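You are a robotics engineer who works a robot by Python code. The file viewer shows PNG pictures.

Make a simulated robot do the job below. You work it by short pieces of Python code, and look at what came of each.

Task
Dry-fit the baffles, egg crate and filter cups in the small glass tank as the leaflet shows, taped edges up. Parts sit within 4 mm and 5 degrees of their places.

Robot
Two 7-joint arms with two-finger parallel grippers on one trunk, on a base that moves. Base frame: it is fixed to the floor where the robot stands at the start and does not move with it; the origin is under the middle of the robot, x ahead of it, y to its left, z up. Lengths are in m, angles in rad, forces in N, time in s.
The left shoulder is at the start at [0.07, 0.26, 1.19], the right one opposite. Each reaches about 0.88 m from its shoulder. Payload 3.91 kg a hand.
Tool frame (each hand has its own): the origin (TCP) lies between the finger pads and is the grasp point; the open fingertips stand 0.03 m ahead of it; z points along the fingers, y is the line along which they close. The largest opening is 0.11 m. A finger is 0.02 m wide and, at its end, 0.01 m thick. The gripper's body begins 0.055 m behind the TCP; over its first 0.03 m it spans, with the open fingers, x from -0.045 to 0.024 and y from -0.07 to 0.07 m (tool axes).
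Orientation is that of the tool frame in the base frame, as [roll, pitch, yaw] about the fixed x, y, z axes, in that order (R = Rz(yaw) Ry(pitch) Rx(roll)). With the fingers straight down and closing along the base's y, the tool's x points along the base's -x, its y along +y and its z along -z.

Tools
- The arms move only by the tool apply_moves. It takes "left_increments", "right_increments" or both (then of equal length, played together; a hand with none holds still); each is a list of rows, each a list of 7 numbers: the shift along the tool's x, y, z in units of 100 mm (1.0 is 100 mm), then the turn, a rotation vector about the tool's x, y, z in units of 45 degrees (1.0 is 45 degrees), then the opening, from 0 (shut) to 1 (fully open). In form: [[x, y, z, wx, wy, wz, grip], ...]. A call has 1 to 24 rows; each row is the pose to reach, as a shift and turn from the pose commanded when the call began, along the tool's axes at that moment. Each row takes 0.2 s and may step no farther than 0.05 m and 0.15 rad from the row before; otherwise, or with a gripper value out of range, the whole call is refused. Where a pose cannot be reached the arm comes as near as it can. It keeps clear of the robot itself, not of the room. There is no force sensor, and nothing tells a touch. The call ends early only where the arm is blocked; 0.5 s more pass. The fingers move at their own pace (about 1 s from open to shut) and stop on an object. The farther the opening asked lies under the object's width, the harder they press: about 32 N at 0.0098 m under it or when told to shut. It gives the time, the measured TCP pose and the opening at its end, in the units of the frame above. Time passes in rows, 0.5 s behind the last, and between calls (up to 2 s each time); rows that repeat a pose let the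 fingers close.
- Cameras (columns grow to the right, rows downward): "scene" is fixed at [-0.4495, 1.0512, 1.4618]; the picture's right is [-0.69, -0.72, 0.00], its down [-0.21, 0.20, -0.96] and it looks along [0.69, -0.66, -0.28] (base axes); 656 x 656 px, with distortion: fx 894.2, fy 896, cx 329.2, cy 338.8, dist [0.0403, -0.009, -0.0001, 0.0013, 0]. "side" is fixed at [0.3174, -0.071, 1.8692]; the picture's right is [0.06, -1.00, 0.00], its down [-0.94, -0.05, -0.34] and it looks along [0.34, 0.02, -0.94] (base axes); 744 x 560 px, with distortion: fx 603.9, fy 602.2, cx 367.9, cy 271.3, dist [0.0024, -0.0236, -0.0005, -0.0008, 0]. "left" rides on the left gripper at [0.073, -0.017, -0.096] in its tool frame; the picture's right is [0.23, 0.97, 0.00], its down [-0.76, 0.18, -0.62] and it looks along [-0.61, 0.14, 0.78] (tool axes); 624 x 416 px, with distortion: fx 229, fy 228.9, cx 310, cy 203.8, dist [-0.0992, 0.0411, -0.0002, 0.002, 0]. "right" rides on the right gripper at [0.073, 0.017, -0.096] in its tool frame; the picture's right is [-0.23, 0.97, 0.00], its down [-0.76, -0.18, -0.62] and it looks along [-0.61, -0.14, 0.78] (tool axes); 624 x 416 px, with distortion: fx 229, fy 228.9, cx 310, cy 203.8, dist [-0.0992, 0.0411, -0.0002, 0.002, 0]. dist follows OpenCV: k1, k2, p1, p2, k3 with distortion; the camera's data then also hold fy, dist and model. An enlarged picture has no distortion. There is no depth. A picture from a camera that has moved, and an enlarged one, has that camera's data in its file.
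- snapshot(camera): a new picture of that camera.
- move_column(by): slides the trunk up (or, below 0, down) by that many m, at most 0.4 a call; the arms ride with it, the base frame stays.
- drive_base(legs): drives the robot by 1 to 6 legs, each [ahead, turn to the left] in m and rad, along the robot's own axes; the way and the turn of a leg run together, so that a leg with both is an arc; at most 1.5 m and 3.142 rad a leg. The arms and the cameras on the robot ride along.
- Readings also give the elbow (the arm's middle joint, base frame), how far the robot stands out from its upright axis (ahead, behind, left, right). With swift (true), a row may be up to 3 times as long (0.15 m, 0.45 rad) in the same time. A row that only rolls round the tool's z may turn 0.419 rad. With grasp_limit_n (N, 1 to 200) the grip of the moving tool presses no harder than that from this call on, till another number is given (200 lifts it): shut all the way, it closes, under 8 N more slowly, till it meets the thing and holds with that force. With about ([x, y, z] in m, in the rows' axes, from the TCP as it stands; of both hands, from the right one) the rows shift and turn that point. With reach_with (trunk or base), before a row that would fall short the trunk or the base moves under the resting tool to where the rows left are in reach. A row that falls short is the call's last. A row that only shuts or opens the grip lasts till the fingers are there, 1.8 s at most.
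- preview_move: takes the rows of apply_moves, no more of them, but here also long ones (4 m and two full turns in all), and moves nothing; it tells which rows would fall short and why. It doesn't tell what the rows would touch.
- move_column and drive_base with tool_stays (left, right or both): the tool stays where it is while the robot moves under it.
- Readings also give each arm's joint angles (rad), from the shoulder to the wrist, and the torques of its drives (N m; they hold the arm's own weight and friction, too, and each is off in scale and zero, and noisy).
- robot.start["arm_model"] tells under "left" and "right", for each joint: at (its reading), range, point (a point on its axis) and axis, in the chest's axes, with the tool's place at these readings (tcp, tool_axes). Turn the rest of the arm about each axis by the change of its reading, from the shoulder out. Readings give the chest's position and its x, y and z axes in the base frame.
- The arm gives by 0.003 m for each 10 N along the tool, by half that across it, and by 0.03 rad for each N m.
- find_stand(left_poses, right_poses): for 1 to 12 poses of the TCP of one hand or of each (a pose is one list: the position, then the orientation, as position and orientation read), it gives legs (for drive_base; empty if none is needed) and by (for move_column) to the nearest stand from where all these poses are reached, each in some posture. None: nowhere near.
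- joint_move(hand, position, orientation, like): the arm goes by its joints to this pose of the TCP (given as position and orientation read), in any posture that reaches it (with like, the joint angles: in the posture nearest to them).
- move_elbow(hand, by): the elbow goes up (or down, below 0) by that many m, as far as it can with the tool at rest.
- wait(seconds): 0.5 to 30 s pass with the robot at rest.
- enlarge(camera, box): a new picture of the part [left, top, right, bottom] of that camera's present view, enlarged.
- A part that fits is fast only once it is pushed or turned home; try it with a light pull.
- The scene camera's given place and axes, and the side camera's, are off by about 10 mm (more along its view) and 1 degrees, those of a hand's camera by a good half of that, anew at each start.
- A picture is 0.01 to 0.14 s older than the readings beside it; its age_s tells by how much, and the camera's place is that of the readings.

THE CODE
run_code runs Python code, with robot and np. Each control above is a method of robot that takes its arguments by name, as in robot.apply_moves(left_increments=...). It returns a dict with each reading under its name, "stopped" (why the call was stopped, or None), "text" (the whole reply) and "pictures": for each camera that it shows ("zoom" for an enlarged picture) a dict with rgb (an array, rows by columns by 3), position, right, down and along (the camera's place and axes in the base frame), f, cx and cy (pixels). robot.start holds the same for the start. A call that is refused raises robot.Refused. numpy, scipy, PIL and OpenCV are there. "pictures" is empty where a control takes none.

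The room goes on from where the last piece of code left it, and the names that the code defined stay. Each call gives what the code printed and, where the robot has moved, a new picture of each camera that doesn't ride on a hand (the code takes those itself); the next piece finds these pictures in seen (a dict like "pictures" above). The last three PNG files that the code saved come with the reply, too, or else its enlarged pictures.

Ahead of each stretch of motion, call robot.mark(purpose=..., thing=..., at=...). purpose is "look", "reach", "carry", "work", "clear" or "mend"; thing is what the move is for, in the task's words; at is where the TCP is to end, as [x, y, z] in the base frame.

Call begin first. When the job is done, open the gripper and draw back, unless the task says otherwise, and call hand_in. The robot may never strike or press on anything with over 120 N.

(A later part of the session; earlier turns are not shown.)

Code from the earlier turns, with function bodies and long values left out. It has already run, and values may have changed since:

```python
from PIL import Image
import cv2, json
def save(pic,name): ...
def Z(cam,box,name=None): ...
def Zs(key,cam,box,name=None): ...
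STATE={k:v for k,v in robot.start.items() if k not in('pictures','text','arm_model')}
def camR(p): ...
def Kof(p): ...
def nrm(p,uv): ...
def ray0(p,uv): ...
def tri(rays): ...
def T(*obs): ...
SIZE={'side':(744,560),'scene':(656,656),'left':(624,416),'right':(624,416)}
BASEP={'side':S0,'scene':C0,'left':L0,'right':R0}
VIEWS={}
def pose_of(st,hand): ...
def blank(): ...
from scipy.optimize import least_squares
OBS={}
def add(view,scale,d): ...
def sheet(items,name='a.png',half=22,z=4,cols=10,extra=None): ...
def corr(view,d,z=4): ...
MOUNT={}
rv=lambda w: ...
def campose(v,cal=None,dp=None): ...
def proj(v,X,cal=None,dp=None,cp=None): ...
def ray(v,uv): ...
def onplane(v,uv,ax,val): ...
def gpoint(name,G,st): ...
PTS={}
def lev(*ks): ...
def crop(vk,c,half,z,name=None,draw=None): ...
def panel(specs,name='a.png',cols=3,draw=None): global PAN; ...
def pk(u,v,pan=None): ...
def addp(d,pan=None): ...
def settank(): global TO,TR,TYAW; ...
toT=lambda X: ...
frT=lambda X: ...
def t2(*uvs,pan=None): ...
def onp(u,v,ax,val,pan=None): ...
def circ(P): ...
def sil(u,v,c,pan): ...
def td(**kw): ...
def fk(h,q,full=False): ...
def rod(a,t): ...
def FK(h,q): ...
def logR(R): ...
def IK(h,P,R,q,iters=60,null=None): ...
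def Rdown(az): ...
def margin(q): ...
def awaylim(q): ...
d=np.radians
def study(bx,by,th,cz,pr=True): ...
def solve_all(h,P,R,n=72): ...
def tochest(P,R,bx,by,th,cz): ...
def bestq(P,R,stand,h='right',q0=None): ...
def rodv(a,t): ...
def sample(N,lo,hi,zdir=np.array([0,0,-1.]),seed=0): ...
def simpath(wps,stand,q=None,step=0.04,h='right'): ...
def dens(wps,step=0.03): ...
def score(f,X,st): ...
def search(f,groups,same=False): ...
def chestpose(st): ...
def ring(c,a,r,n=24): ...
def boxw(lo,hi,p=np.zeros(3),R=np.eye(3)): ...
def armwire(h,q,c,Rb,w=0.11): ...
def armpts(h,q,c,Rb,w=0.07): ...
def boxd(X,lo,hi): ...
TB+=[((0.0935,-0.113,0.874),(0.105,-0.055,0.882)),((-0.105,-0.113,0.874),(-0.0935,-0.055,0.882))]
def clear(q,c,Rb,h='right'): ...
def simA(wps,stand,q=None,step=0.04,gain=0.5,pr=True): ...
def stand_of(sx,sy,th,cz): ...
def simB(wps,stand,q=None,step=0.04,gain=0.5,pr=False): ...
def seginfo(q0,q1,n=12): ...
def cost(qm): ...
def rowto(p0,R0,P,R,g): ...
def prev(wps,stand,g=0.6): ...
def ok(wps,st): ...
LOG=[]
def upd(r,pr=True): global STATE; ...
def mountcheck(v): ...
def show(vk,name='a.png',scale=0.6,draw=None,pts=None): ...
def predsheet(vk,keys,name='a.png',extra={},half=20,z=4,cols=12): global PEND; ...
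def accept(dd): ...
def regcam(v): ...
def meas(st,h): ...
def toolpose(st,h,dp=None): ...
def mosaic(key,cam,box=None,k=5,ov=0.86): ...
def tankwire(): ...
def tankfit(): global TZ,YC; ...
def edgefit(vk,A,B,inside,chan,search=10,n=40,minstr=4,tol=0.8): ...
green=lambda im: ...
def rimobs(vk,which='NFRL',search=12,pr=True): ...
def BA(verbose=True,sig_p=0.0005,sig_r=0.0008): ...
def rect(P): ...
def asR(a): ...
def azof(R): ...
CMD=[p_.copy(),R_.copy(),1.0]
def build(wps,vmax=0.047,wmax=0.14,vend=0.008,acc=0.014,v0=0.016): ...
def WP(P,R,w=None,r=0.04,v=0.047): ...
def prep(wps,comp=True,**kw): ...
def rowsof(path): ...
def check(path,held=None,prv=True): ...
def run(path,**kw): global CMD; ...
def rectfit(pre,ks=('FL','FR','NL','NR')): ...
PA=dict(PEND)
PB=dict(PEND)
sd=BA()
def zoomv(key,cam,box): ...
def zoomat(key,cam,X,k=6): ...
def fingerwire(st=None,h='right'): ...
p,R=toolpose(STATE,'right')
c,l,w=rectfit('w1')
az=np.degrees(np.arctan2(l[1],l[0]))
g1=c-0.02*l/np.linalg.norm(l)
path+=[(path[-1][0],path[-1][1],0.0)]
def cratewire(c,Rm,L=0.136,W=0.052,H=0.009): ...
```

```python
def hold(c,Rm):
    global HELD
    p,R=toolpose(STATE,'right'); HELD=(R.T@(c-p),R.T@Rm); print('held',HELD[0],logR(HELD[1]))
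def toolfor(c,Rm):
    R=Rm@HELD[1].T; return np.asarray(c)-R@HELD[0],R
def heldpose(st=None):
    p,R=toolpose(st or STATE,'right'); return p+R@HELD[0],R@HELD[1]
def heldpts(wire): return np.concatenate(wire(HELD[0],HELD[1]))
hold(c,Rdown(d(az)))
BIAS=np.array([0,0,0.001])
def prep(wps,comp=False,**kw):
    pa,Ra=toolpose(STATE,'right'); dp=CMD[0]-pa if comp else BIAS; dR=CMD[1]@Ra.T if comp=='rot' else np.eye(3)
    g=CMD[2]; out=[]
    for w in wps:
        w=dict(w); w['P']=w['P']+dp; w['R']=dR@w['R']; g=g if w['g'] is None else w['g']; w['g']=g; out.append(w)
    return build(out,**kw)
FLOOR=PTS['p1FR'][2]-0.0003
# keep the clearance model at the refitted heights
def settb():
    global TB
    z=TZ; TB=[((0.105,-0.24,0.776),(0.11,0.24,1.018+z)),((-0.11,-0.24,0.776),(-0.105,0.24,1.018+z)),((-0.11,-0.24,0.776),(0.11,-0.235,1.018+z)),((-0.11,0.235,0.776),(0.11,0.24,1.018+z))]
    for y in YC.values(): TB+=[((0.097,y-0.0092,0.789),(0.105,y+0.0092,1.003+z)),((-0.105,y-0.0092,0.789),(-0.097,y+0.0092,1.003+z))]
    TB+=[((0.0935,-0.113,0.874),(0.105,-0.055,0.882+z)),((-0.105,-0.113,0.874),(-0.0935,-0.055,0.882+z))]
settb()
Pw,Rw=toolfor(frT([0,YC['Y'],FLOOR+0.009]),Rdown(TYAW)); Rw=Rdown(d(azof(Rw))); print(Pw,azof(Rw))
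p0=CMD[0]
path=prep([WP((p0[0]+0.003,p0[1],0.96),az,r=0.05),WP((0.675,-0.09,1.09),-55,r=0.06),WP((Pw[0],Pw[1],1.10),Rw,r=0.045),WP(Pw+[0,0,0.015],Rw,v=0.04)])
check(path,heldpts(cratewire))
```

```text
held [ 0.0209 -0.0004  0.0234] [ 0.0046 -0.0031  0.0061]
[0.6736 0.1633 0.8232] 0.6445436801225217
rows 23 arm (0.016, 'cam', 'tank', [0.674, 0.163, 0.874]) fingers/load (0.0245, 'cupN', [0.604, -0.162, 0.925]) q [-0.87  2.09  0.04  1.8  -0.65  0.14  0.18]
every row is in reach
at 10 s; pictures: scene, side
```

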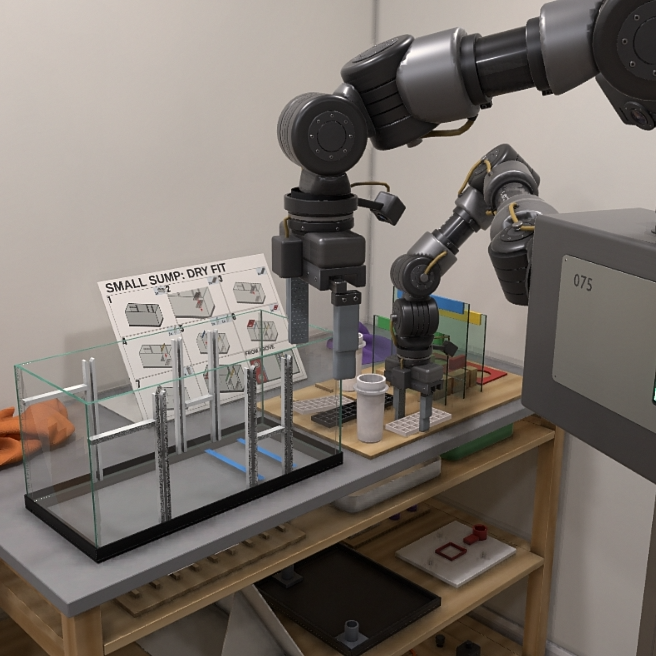

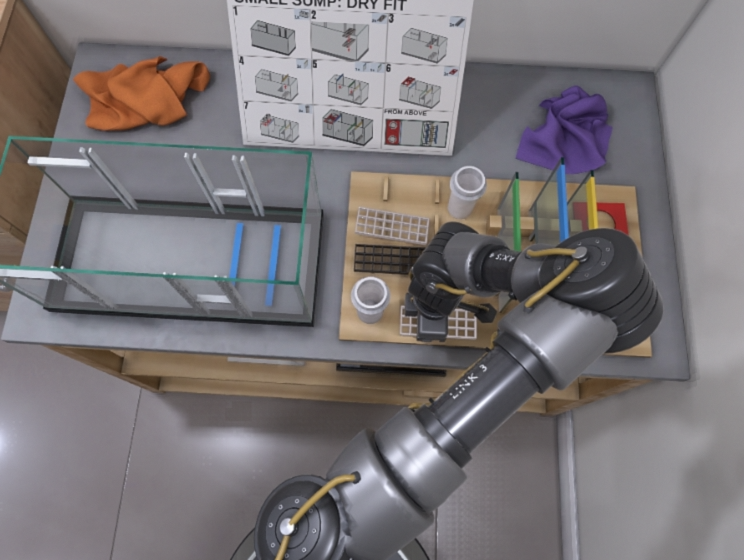

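```python
HELD=(HELD[0]*[1,0,1],rv(logR(HELD[1])*[1,1,0]))
Pw,Rw=toolfor(frT([0,YC['Y'],FLOOR+0.009]),Rdown(TYAW)); Rw=Rdown(TYAW)
path=prep([WP((p0[0]+0.003,p0[1],0.96),az,r=0.05),WP((0.675,-0.09,1.09),-55,r=0.06),WP((Pw[0],Pw[1],1.10),Rw,r=0.045),WP(Pw+[0,0,0.015],Rw,v=0.04)])
robot.mark(purpose='carry',thing='first white egg crate',at=Pw.tolist())
r=run(path)
v=mosaic('R4','right',[110,0,520,300],k=3,ov=0.8)
hc,hR=heldpose(); print(toT(hc),azof(hR))
show('R4','a.png',0.9,draw=cratewire(hc,hR)+tankwire()[-2:])
zoomat('C4','scene',hc,5); crop('C4',hc,(300,200),1.5,'b.png',draw=cratewire(hc,hR));
```

```text
t 15.3 stopped None p [0.6729 0.1634 0.8386] az 0.29 z [-0.003   0.0016 -1.    ] w 0.0 q [-0.876, 2.068, 0.072, 1.798, -0.67, 0.134, 0.182] base [-0.0023, -0.0032, 1.214] [0.0011, -0.0002, 1.1878]
   actual-cmd [-0.7 -0.4 -0.6] mm [ 1.6  3.  -0.2] mrad
[-0.0016 -0.1226  0.8146] 0.2896799823469807
at 15 s; pictures: scene, side, a.png, b.png
```

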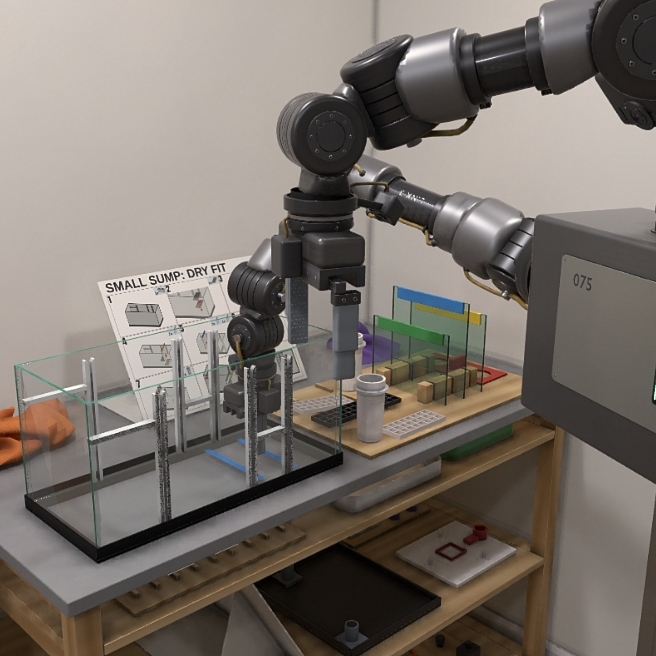

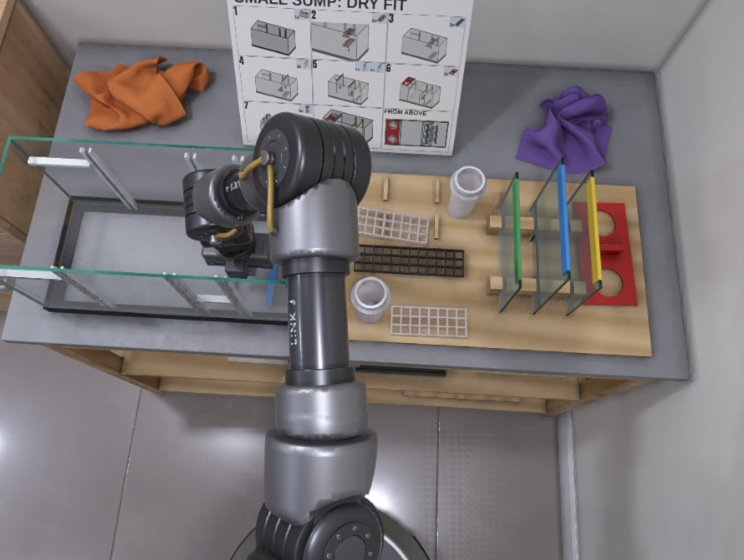

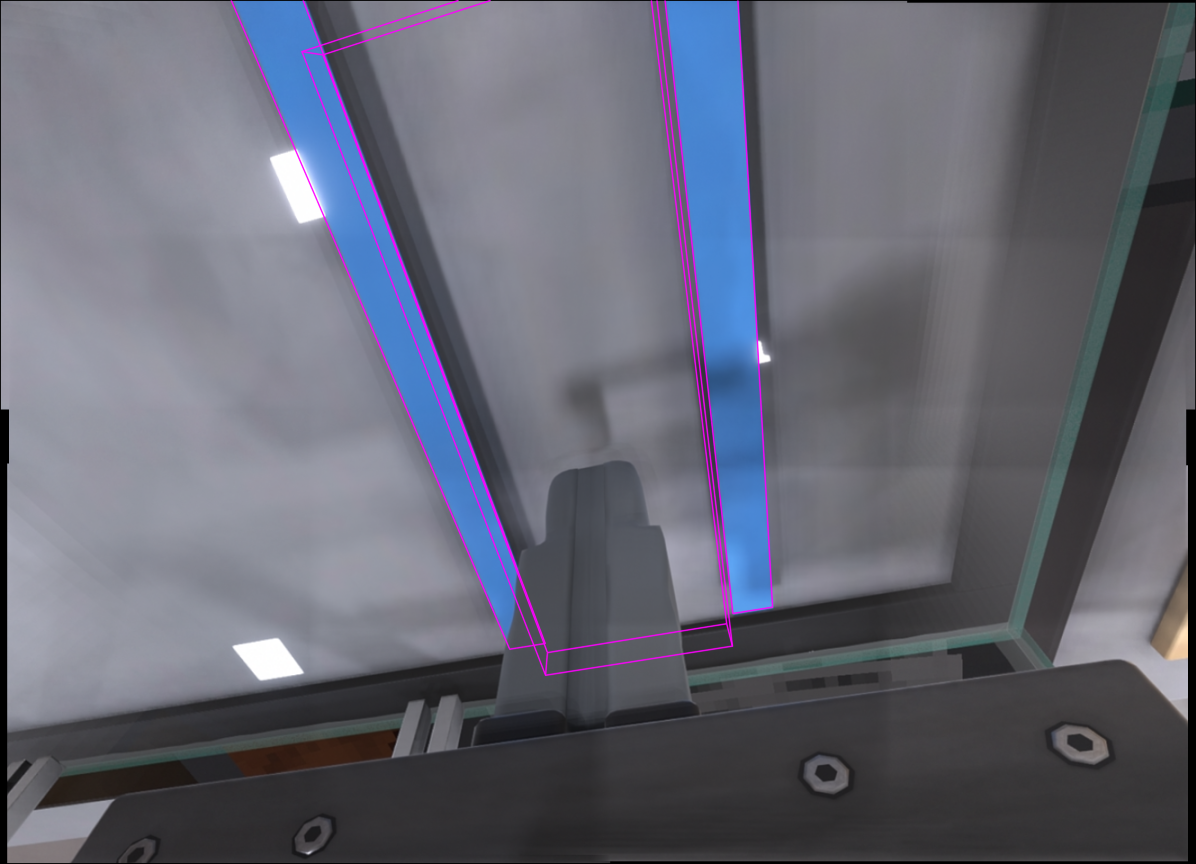

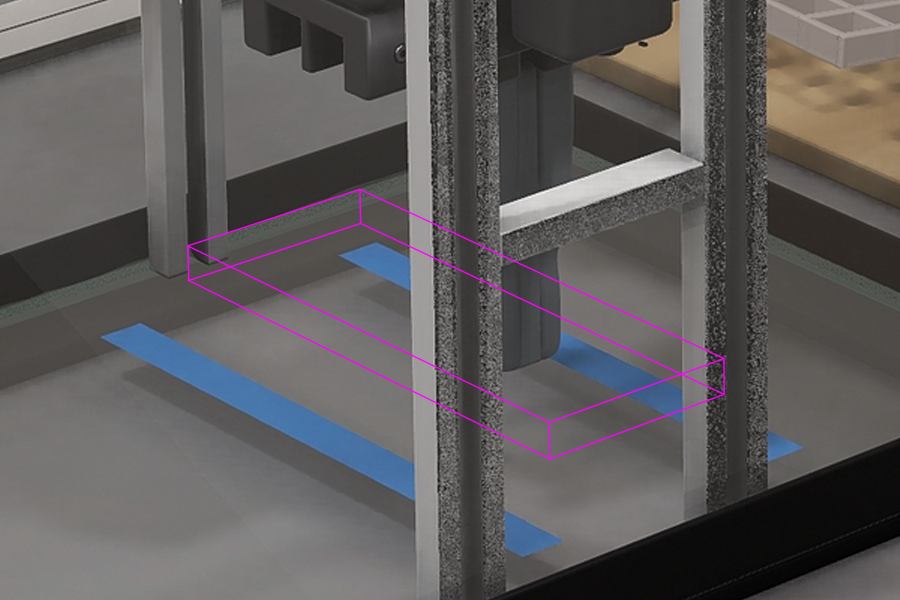

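```python
v=zoomat('S4','side',[0.602,-0.165,0.797],6)
c,l,w=rectfit('w1')
crop('S4',c+[0,0.017,0],(330,150),1.5,'a.png',draw=[np.array([PTS['w1'+k] for k in('FL','FR','NR','NL','FL')])]); print(crop('S4',c+[0,0.017,0],(330,150),1.5)[1])
P5=panel([('R3',(370,560),(70,70),5),('R3',(640,520),(70,70),5)],'b.png')
for s in LOG[-3:]: print(s['right_joint torques'],s['right_width'])
zoomv('R4f','right',[270,130,374,200]); save(VIEWS['R4f'],'c.png')
```

```text
('S4', 47, 137, 1.5)
[-5.5, 5.78, 7.97, 0.73, 0.16, 0.13, 0.0] 0.0751
[-4.38, 4.85, 6.23, 0.62, 0.3, 0.16, 0.02] 0.052
[17.18, 6.55, 6.28, -0.59, 0.12, 0.03, 0.0] 0.0
at 15 s; pictures: a.png, b.png, c.png
```

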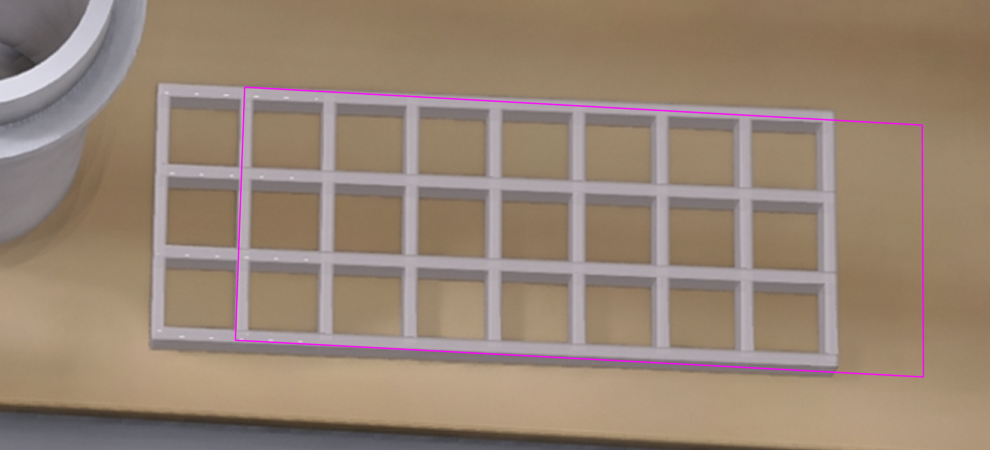

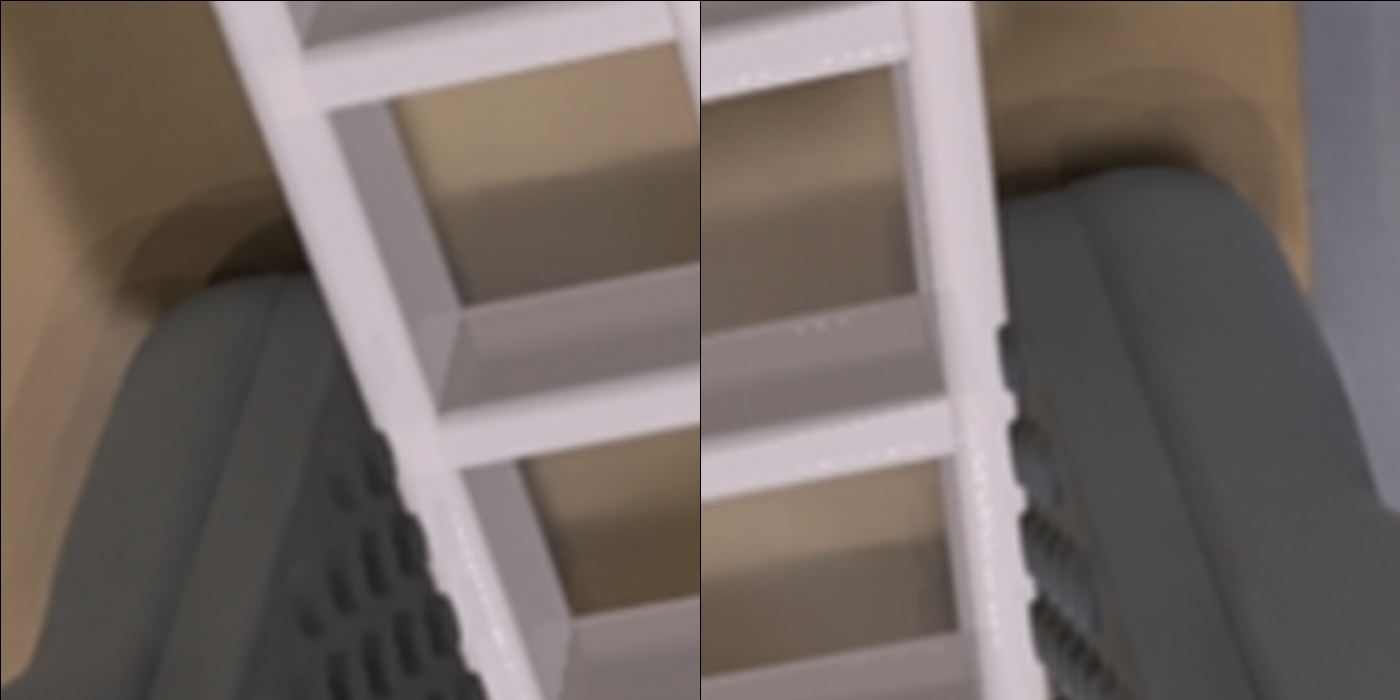

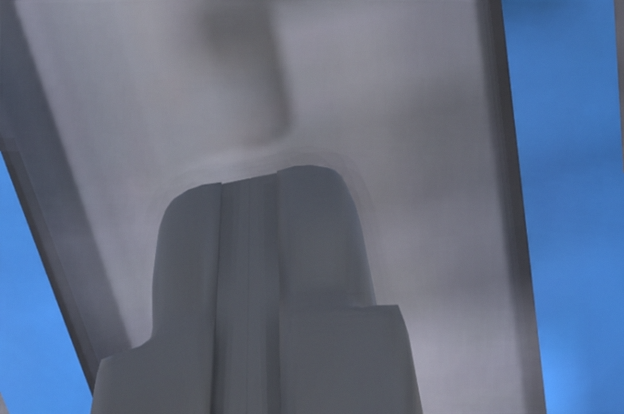

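```python
def camwire(st,h,a=0.011,z0=-0.022,z1=0.0,off=(0,0,0)):
    P,R=toolpose(st,h); s=1 if h=='left' else -1
    return boxw((-a,-a,z0),(a,a,z1),P+R@(np.array([0.0738,-0.0174*s,-0.0957])+off),R@MOUNT[h][1])
s0=VIEWS['C0']['state']
def cc(st,h): P,R=toolpose(st,h); return P+R@np.array([0.08,0.019*(1 if h=='right' else -1),-0.104])
zoomat('C4c','scene',cc(STATE,'right'),6); zoomat('C4l','scene',cc(STATE,'left'),6)
ims=[]
for vk,st,h,hf in(('S0',s0,'left',110),('C0',s0,'left',70),('C0',s0,'right',55),('C4c',STATE,'right',110),('C4l',STATE,'left',150)):
    im,_=crop(vk,cc(st,h),hf,190/hf,draw=camwire(st,h)); im=cv2.resize(im,(380,380)); ims.append((255*(im/255.)**0.65).astype(np.uint8))
Image.fromarray(np.hstack(ims)).save('a.png')
X=np.concatenate(boxw((-0.011,-0.011,-0.022),(0.011,0.011,0),np.array([0.0738,0.0174,-0.0957]),MOUNT['right'][1])); print(np.unique(np.round(X,4),axis=0))
```

```text
[[ 0.0629  0.0262 -0.1025]
 [ 0.0679  0.0047 -0.1026]
 [ 0.0763  0.0293 -0.1197]
 [ 0.0797  0.0301 -0.0888]
 [ 0.0813  0.0079 -0.1198]
 [ 0.0847  0.0086 -0.0889]
 [ 0.093   0.0332 -0.106 ]
 [ 0.098   0.0118 -0.1061]]
at 15 s; pictures: a.png
```

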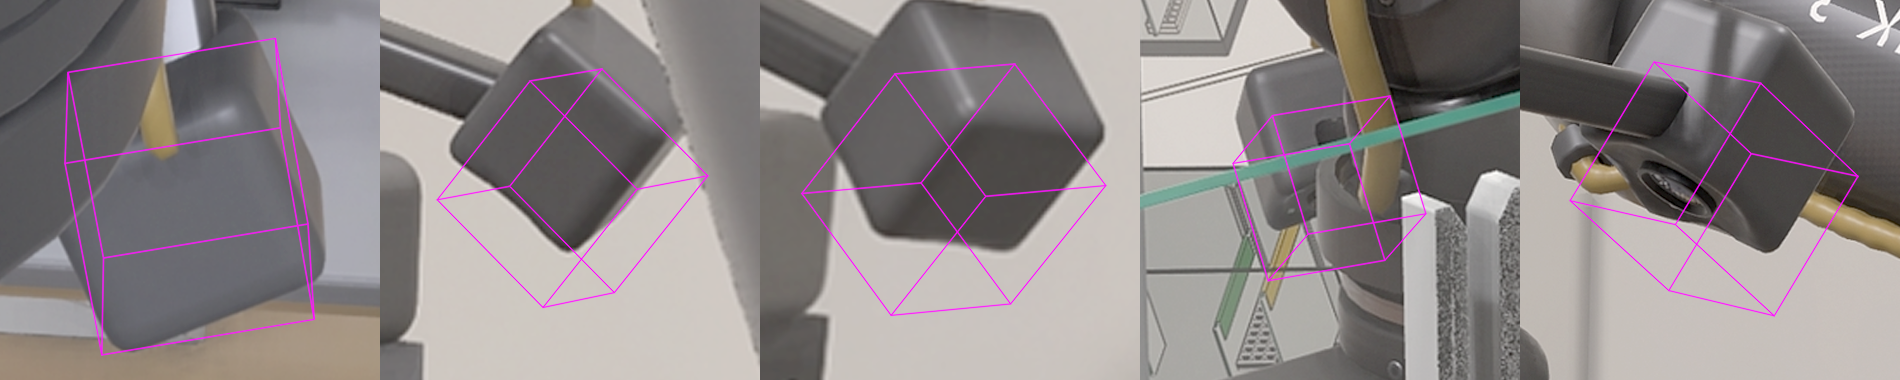

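```python
_build=build
def build(wps,**kw):
    # grip changes in single steps (small changes would go by way of a wider opening)
    gs=[CMD[2]]+[w['g'] for w in wps]; n=len(wps)
    keep=CMD[2]; CMD[2]=0.0
    out=_build([dict(w,g=float(i+1)) for i,w in enumerate(wps)],**kw); CMD[2]=keep
    return [(P,R,gs[min(n,int(np.ceil(u-1e-9)))]) for P,R,u in out]
def Rt(az,tilt): return Rdown(d(az))@rv([0,d(tilt),0])
zt=PTS['w1FL'][2]
C={k:onplane('S4',np.array(uv)/1.5+[47,137],2,zt) for k,uv in dict(FL=(159,84),FR=(833,111),NL=(150,339),NR=(837,365)).items()}
c=np.mean(list(C.values()),0); l=(C['FR']-C['FL']+C['NR']-C['NL'])/2; az=np.degrees(np.arctan2(l[1],l[0])); print(c,np.linalg.norm(l),az)
for k in C:
    for key in [o for o in OBS if o[0] in('S4',)]: pass
BOARD=PTS['bNL'][2]
Rg=Rt(az,5); tip=np.array([c[0],c[1],BOARD+0.0009]); g1=tip-0.03*Rg[:,2]-0.004*np.sin(d(5))*0*Rg[:,0]; print(g1)
p0=CMD[0]-BIAS
path=prep([WP((p0[0],p0[1],1.10),Rdown(TYAW),0.07,r=0.04),WP((0.675,-0.09,1.09),-55,r=0.06),WP((g1[0],g1[1],0.98),Rg,r=0.05),WP(g1+[0,0,0.03],Rg,r=0),WP(g1,Rg,v=0.015)],vend=0.004,acc=0.02)
okk=check(path)
```

```text
[ 0.6021 -0.1648  0.7974] 0.13583800207352964 -88.66343580901633
[ 0.6021 -0.1622  0.8191]
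rows 23 arm (0.016, 'cam', 'tank', [0.674, 0.164, 0.865]) fingers/load (0.0454, 'tank', [0.674, 0.016, 1.095]) q [ 0.92  2.07 -1.88  2.1  -0.72 -0.17  1.12]
every row is in reach
at 15 s; pictures: scene, side
```

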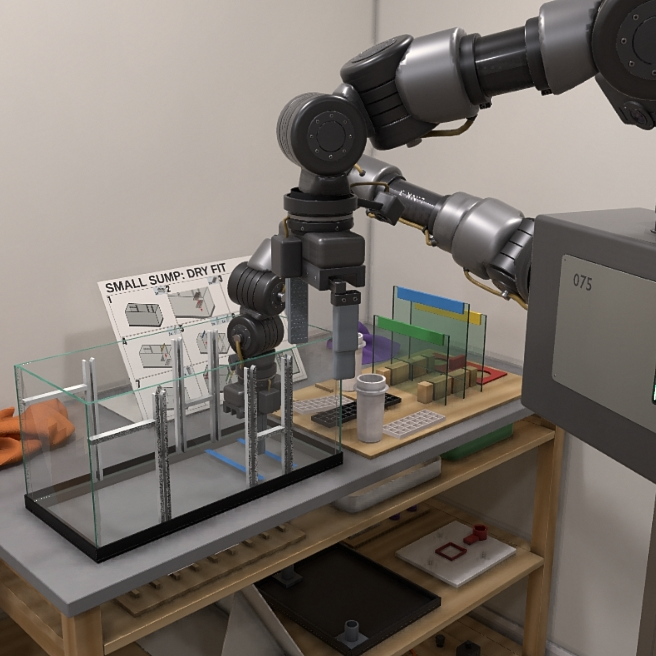

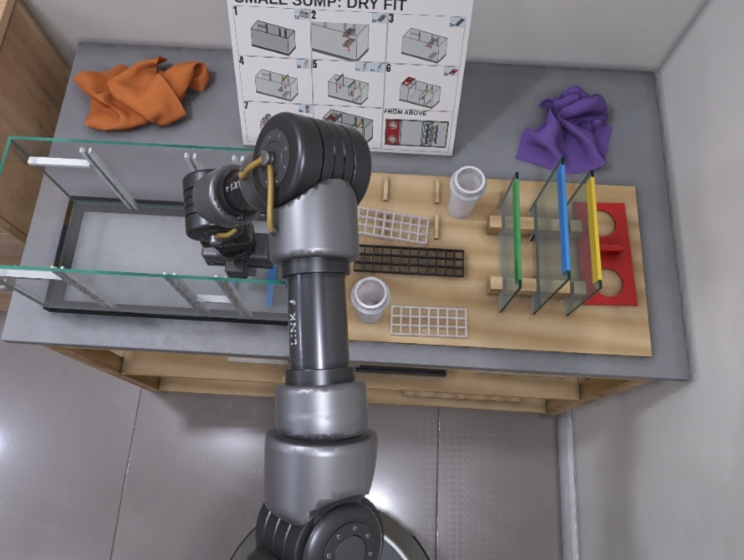

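```python
robot.mark(purpose='mend',thing='first white egg crate (grip it again after it slipped)',at=g1.tolist())
path+=[(path[-1][0],path[-1][1],0.0)]
r=run(path,grasp_limit_n=200)
v=mosaic('R5','right',[160,0,464,300],k=3,ov=0.8)
hold(c,Rdown(d(az)))
zoomat('C5','scene',c,6)
a=crop('C5',c+[0,0,0.02],(300,200),1.5,draw=fingerwire())[0]
show('R5','a.png',0.6,draw=cratewire(c,Rdown(d(az)))); Image.fromarray(a).save('b.png')
```

```text
t 21.5 stopped None p [ 0.6017 -0.1637  0.8202] az -88.52 z [ 0.0026 -0.0859 -0.9963] w 0.0516 q [1.059, 2.093, -1.932, 2.098, -0.817, -0.185, 1.093] base [-0.0023, -0.0032, 1.214] [0.0002, 0.0001, 1.1897]
   actual-cmd [-0.4 -1.5  0.1] mm [ 1.3 -0.4  2.5] mrad
held [-0.0005 -0.0004  0.023 ] [-0.0002 -0.0865  0.0037]
at 22 s; pictures: scene, side, a.png, b.png
```

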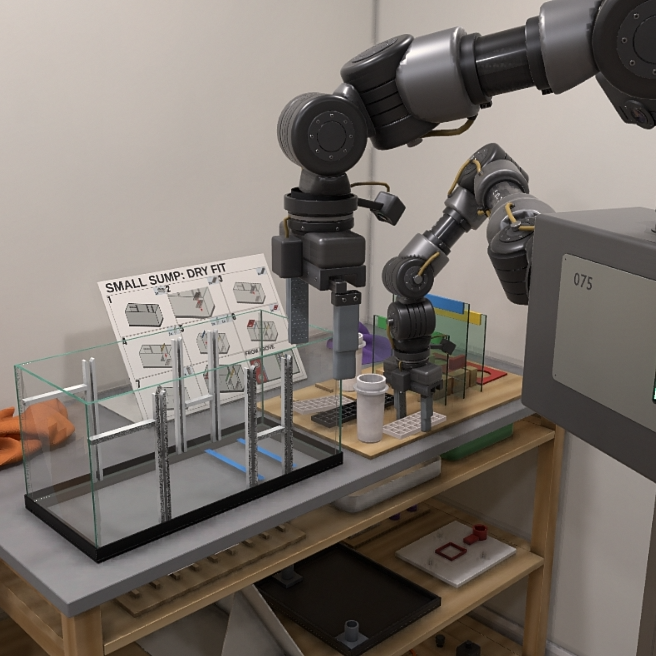

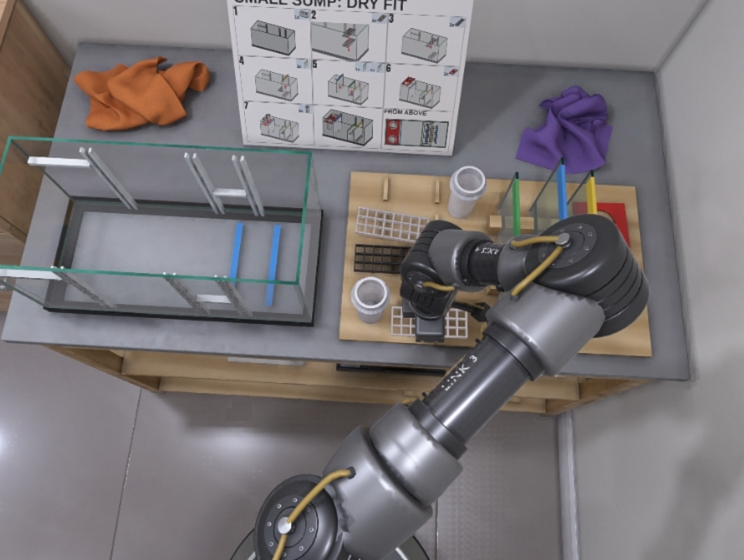

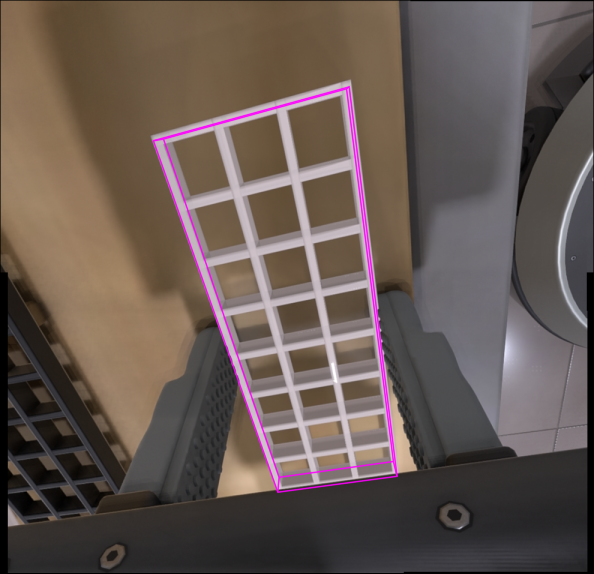

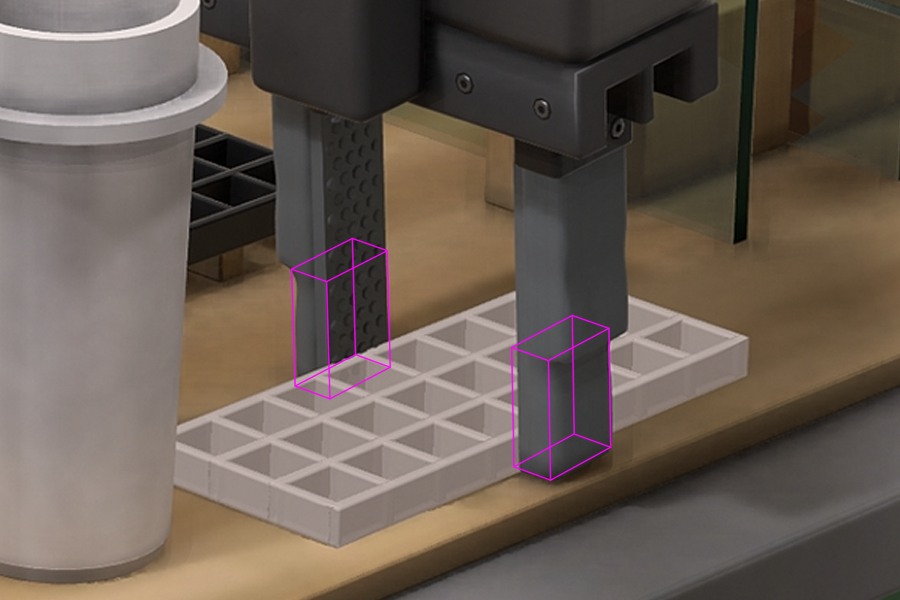

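```python
Pw,Rw=toolfor(frT([0,YC['Y'],FLOOR+0.009]),Rdown(TYAW))
robot.mark(purpose='carry',thing='first white egg crate',at=Pw.tolist())
p0=CMD[0]-BIAS
path=prep([WP(p0+[0,0,0.03],CMD[1],v=0.015)],v0=0.006,vend=0.008)
r=run(path)
v=mosaic('R6','right',[160,0,464,300],k=3,ov=0.8)
hc,hR=heldpose()
zoomat('C6','scene',hc,6)
a=crop('C6',hc,(300,200),1.5,'b.png',draw=cratewire(hc,hR))
show('R6','a.png',0.6,draw=cratewire(hc,hR))
```

```text
t 22.5 stopped None p [ 0.6007 -0.161   0.8501] az -88.52 z [ 0.0006 -0.0859 -0.9963] w 0.0516 q [1.016, 2.147, -1.812, 2.149, -0.887, -0.141, 1.117] base [-0.0023, -0.0032, 1.214] [0.0003, 0.0001, 1.1897]
   actual-cmd [-1.4  1.2  0. ] mm [1.2 1.6 2.3] mrad
at 23 s; pictures: scene, side, b.png, a.png
```

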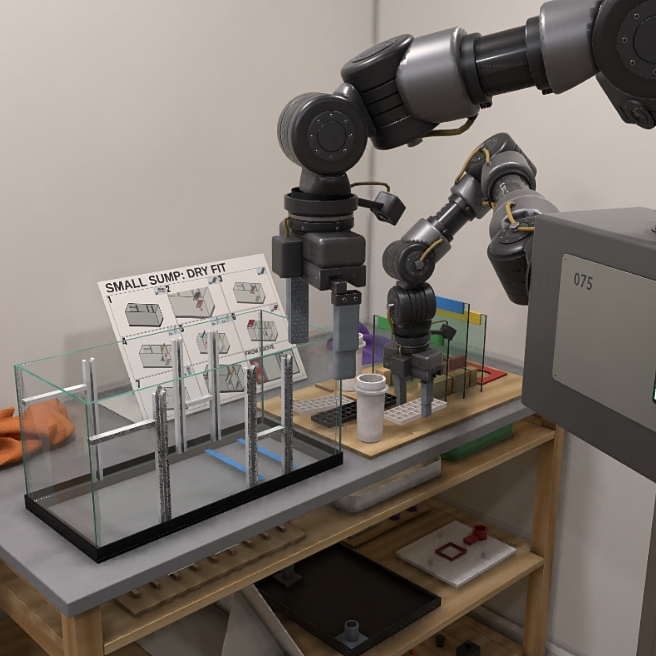

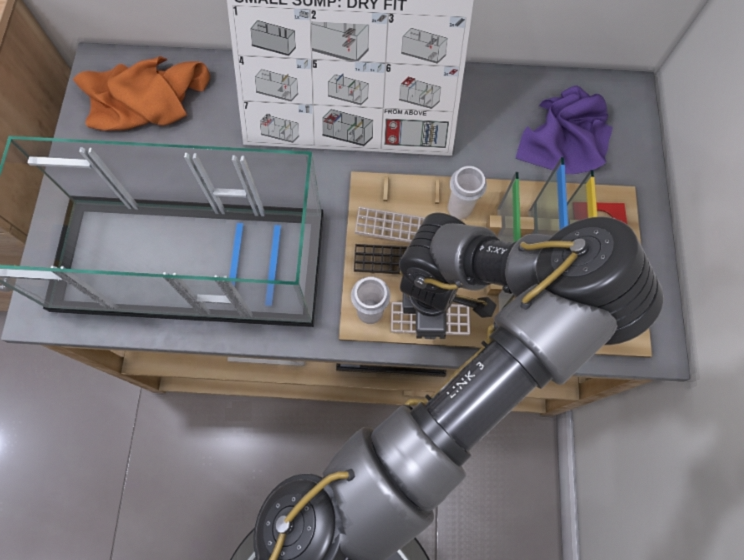

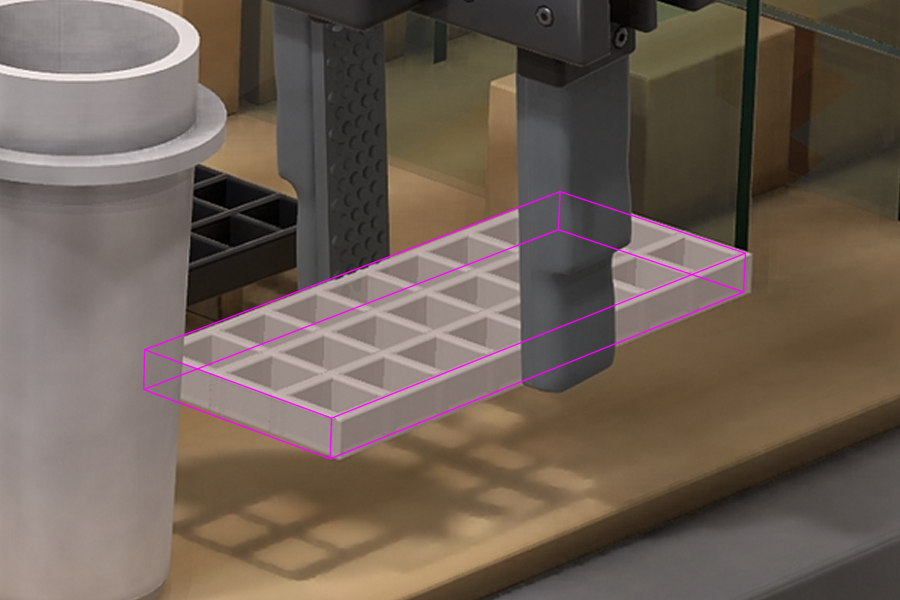

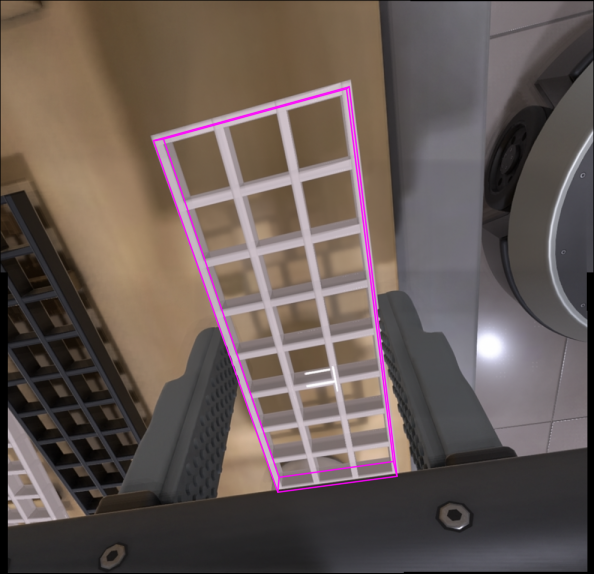

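```python
def fitheld(obs,sp=(0.003,0.0005,0.003),sr=(0.005,0.02,0.005),lines=()):
    """obs: list of (view, local point, uv)"""
    global HELD
    H0=HELD
    def res(x):
        r=[x[:3]/sp,x[3:]/sr]
        for vk,q,uv in obs:
            V=VIEWS[vk]; p,R=toolpose(V['state'],'right'); X=p+R@(H0[0]+x[:3]+rv(x[3:])@H0[1]@np.array(q)); r.append((proj(V,X)-uv)/1.0)
        return np.concatenate(r)
    s=least_squares(res,np.zeros(6),x_scale=0.001); HELD=(H0[0]+s.x[:3],rv(s.x[3:])@H0[1]); print('held',HELD[0],logR(HELD[1]),'res',np.round(s.fun[6:],1))
a,b=0.068,0.026
fitheld([('R6',q,(np.array(uv)+0.5)/0.6-0.5) for q,uv in[((a,-b,0),(151.5,136)),((a,b,0),(350.5,81)),((-a,b,0),(396.5,473.5)),((-a,-b,0),(278,489))]],sp=(0.003,0.0005,0.001),sr=(0.003,0.005,0.004))
_armpts=armpts
def armpts(h,q,c,Rb,w=0.07):
    o=_armpts(h,q,c,Rb,w); P,R=FK(h,q)[:2]; P=Rb@P+c; R=Rb@R
    o['cam']=np.concatenate(boxw((-0.0115,-0.0115,-0.0115),(0.0115,0.0115,0.0115),P+R@np.array([0.081,0.019,-0.112]),R@MOUNT[h][1]))
    o['body']=np.concatenate(boxw((-0.025,-0.056,-0.102),(0.025,0.056,-0.055),P,R)+boxw((-0.045,-0.02,-0.095),(0.0,0.02,-0.055),P,R))
    return o
Pw,Rw=toolfor(frT([-0.0005,YC['Y'],FLOOR+0.009]),Rdown(TYAW)); print(Pw,azof(Rw),Rw[:,2])
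p0=CMD[0]-BIAS
path=prep([WP((p0[0]+0.003,p0[1]-0.002,0.98),CMD[1],r=0.04),WP((0.675,-0.09,1.09),Rt(-55,5),r=0.06),WP((Pw[0],Pw[1],1.10),Rw,r=0.04),WP(Pw+[0,0,0.012],Rw,v=0.04)],vmax=0.045)
okk=check(path,heldpts(cratewire))
```

```text
held [ 0.0005 -0.0001  0.023 ] [-0.0004 -0.0786  0.0042] res [ 0.8 -0.4 -0.9  0.1  0.7 -0.1 -0.8  0.7]
[0.6918 0.1637 0.8228] 0.5389057162220745 [ 0.0785  0.0009 -0.9969]
rows 23 arm (0.01, 'cam', 'tank', [0.692, 0.164, 0.87]) fingers/load (0.0065, 'cupN', [0.603, -0.163, 0.872]) q [-0.9   2.09  0.06  1.78 -0.65  0.07  0.18]
every row is in reach
at 23 s; pictures: scene, side
```

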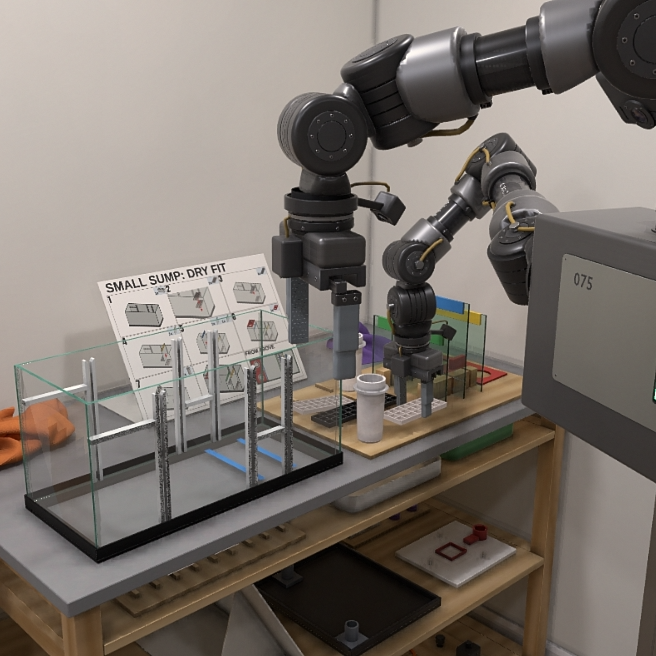

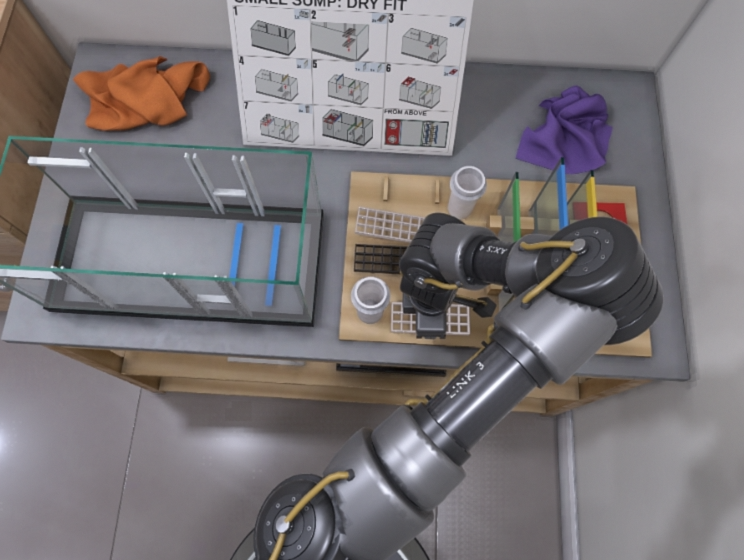

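```python
HELD=(HELD[0],rv([0,-0.084,0.002]))
Pw,Rw=toolfor(frT([-0.0005,YC['Y'],FLOOR+0.009]),Rdown(TYAW))
path=prep([WP((p0[0],p0[1]-0.012,0.895),CMD[1],r=0.02),WP((p0[0]+0.003,p0[1]-0.012,0.985),CMD[1],r=0.04),WP((0.675,-0.09,1.09),Rt(-55,5),r=0.06),WP((Pw[0]-0.007,Pw[1],1.10),Rw,r=0.04),WP(Pw+[0,0,0.012],Rw,v=0.04)],vmax=0.046)
okk=check(path,heldpts(cratewire))
if okk and len(path)<=24:
    r=run(path)
    v=mosaic('R7','right',[110,0,520,300],k=3,ov=0.8)
    hc,hR=heldpose(); print(toT(hc),azof(hR),hR[:,2])
    show('R7','a.png',0.8,draw=cratewire(hc,hR)+tankwire()[-2:])
    zoomat('C7','scene',hc,5); crop('C7',hc,(300,200),1.5,'b.png',draw=cratewire(hc,hR));
```

```text
rows 23 arm (0.011, 'cam', 'tank', [0.691, 0.164, 0.848]) fingers/load (0.0117, 'cupN', [0.602, -0.168, 0.872]) q [-0.9   2.09  0.05  1.78 -0.64  0.06  0.18]
every row is in reach
t 27.7 stopped None p [0.6899 0.1647 0.8349] az 0.29 z [ 0.0829 -0.0002 -0.9966] w 0.0516 q [-0.908, 2.068, 0.094, 1.78, -0.681, 0.052, 0.178] base [-0.0023, -0.0032, 1.214] [0.0004, 0.0003, 1.1913]
   actual-cmd [-1.8  0.9 -0.9] mm [-0.5  1.  -2.2] mrad
[-0.0024 -0.122   0.8129] 0.16486893921906898 [-0.0001 -0.0015 -1.    ]
at 28 s; pictures: scene, side, a.png, b.png
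```

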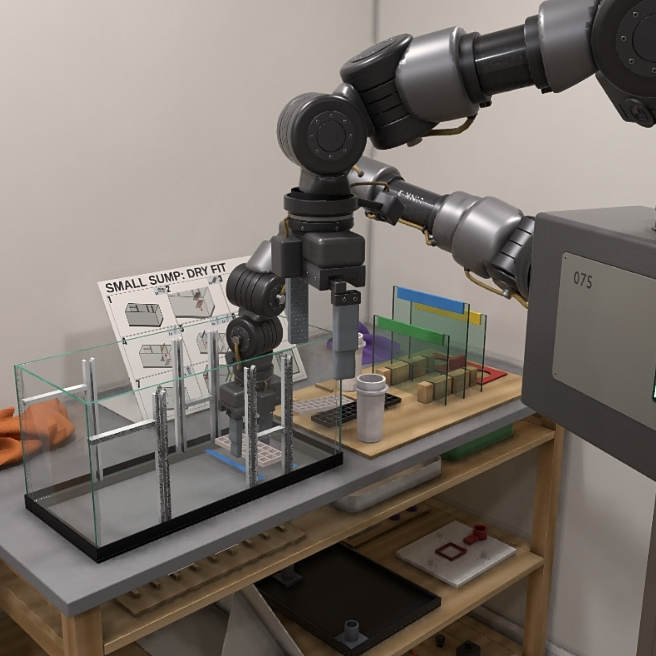

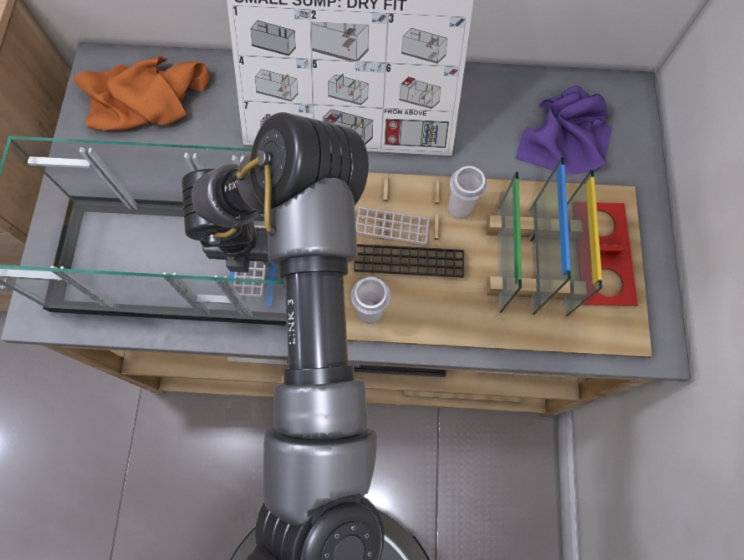

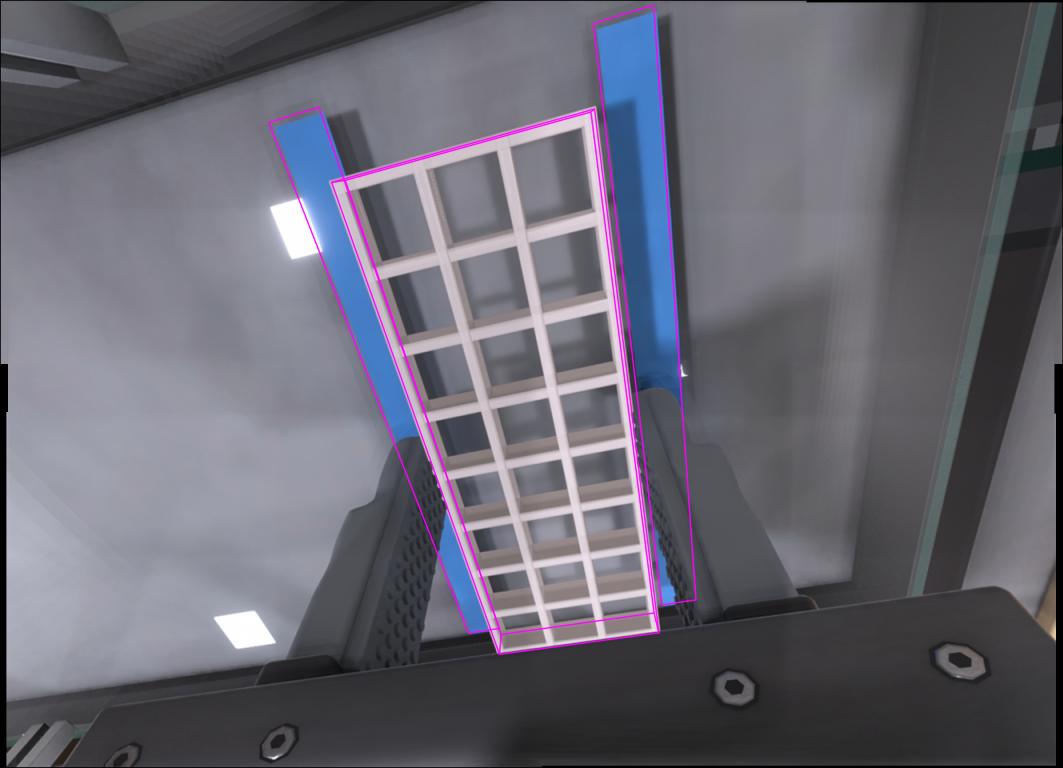

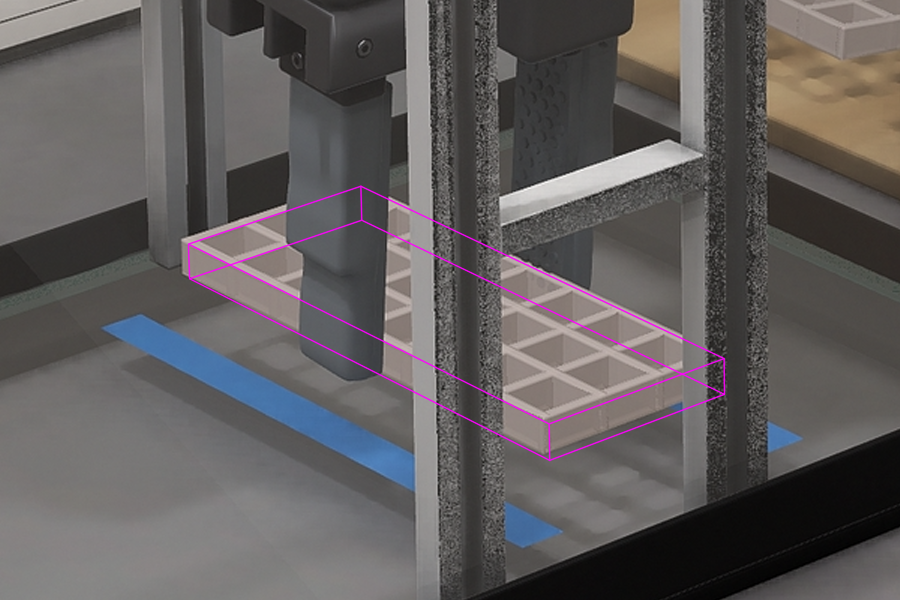

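```python
pa,Ra=toolpose(STATE,'right')
dz=hc[2]-0.009-FLOOR+0.0003
path=prep([WP(pa+[0.0005,0,-dz],CMD[1],v=0.008)],comp=True,v0=0.005,vend=0.003)
r=run(path)
p0=CMD[0]-BIAS
robot.mark(purpose='clear',thing='first white egg crate',at=[float(p0[0]-0.006),float(p0[1]),1.085])
path=[(CMD[0].copy(),CMD[1].copy(),0.066/0.11)]
keep=CMD[2]; CMD[2]=0.066/0.11
path+=prep([WP(p0+[-0.001,0,0.02],CMD[1],v=0.015,r=0.01),WP((p0[0]-0.006,p0[1],1.085),CMD[1])],v0=0.008,vend=0.02); CMD[2]=keep
r=run(path)
v=mosaic('R8','right',[160,0,464,300],k=3,ov=0.8)
tgt=cratewire(frT([0,YC['Y'],FLOOR+0.009]),Rdown(TYAW))
crop('R8',frT([0,YC['Y'],FLOOR+0.009]),(220,230),1.8,'a.png',draw=tgt[:1]+tankwire()[-2:])
zoomat('C8','scene',frT([0,YC['Y'],FLOOR]),5); crop('C8',frT([0,YC['Y'],FLOOR]),(280,150),1.5,'b.png',draw=tgt);
```

```text
t 28.4 stopped None p [0.6917 0.1628 0.8224] az 0.29 z [ 0.0829 -0.0012 -0.9966] w 0.0516 q [-0.969, 2.07, 0.112, 1.756, -0.649, 0.044, 0.175] base [-0.0023, -0.0032, 1.214] [0.0005, 0.0003, 1.1913]
   actual-cmd [-0.5 -1.  -0.1] mm [-1.5  1.  -2.3] mrad
t 31.5 stopped None p [0.6846 0.1636 1.0842] az 0.29 z [ 0.0829 -0.0012 -0.9966] w 0.0664 q [-0.204, 2.285, -0.082, 1.859, -1.044, 0.489, 0.129] base [-0.0023, -0.0032, 1.214] [-0.0006, 0.0002, 1.1884]
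   actual-cmd [-1.6 -0.2 -1.8] mm [-1.5  1.  -2.3] mrad
at 31 s; pictures: scene, side, a.png, b.png
```

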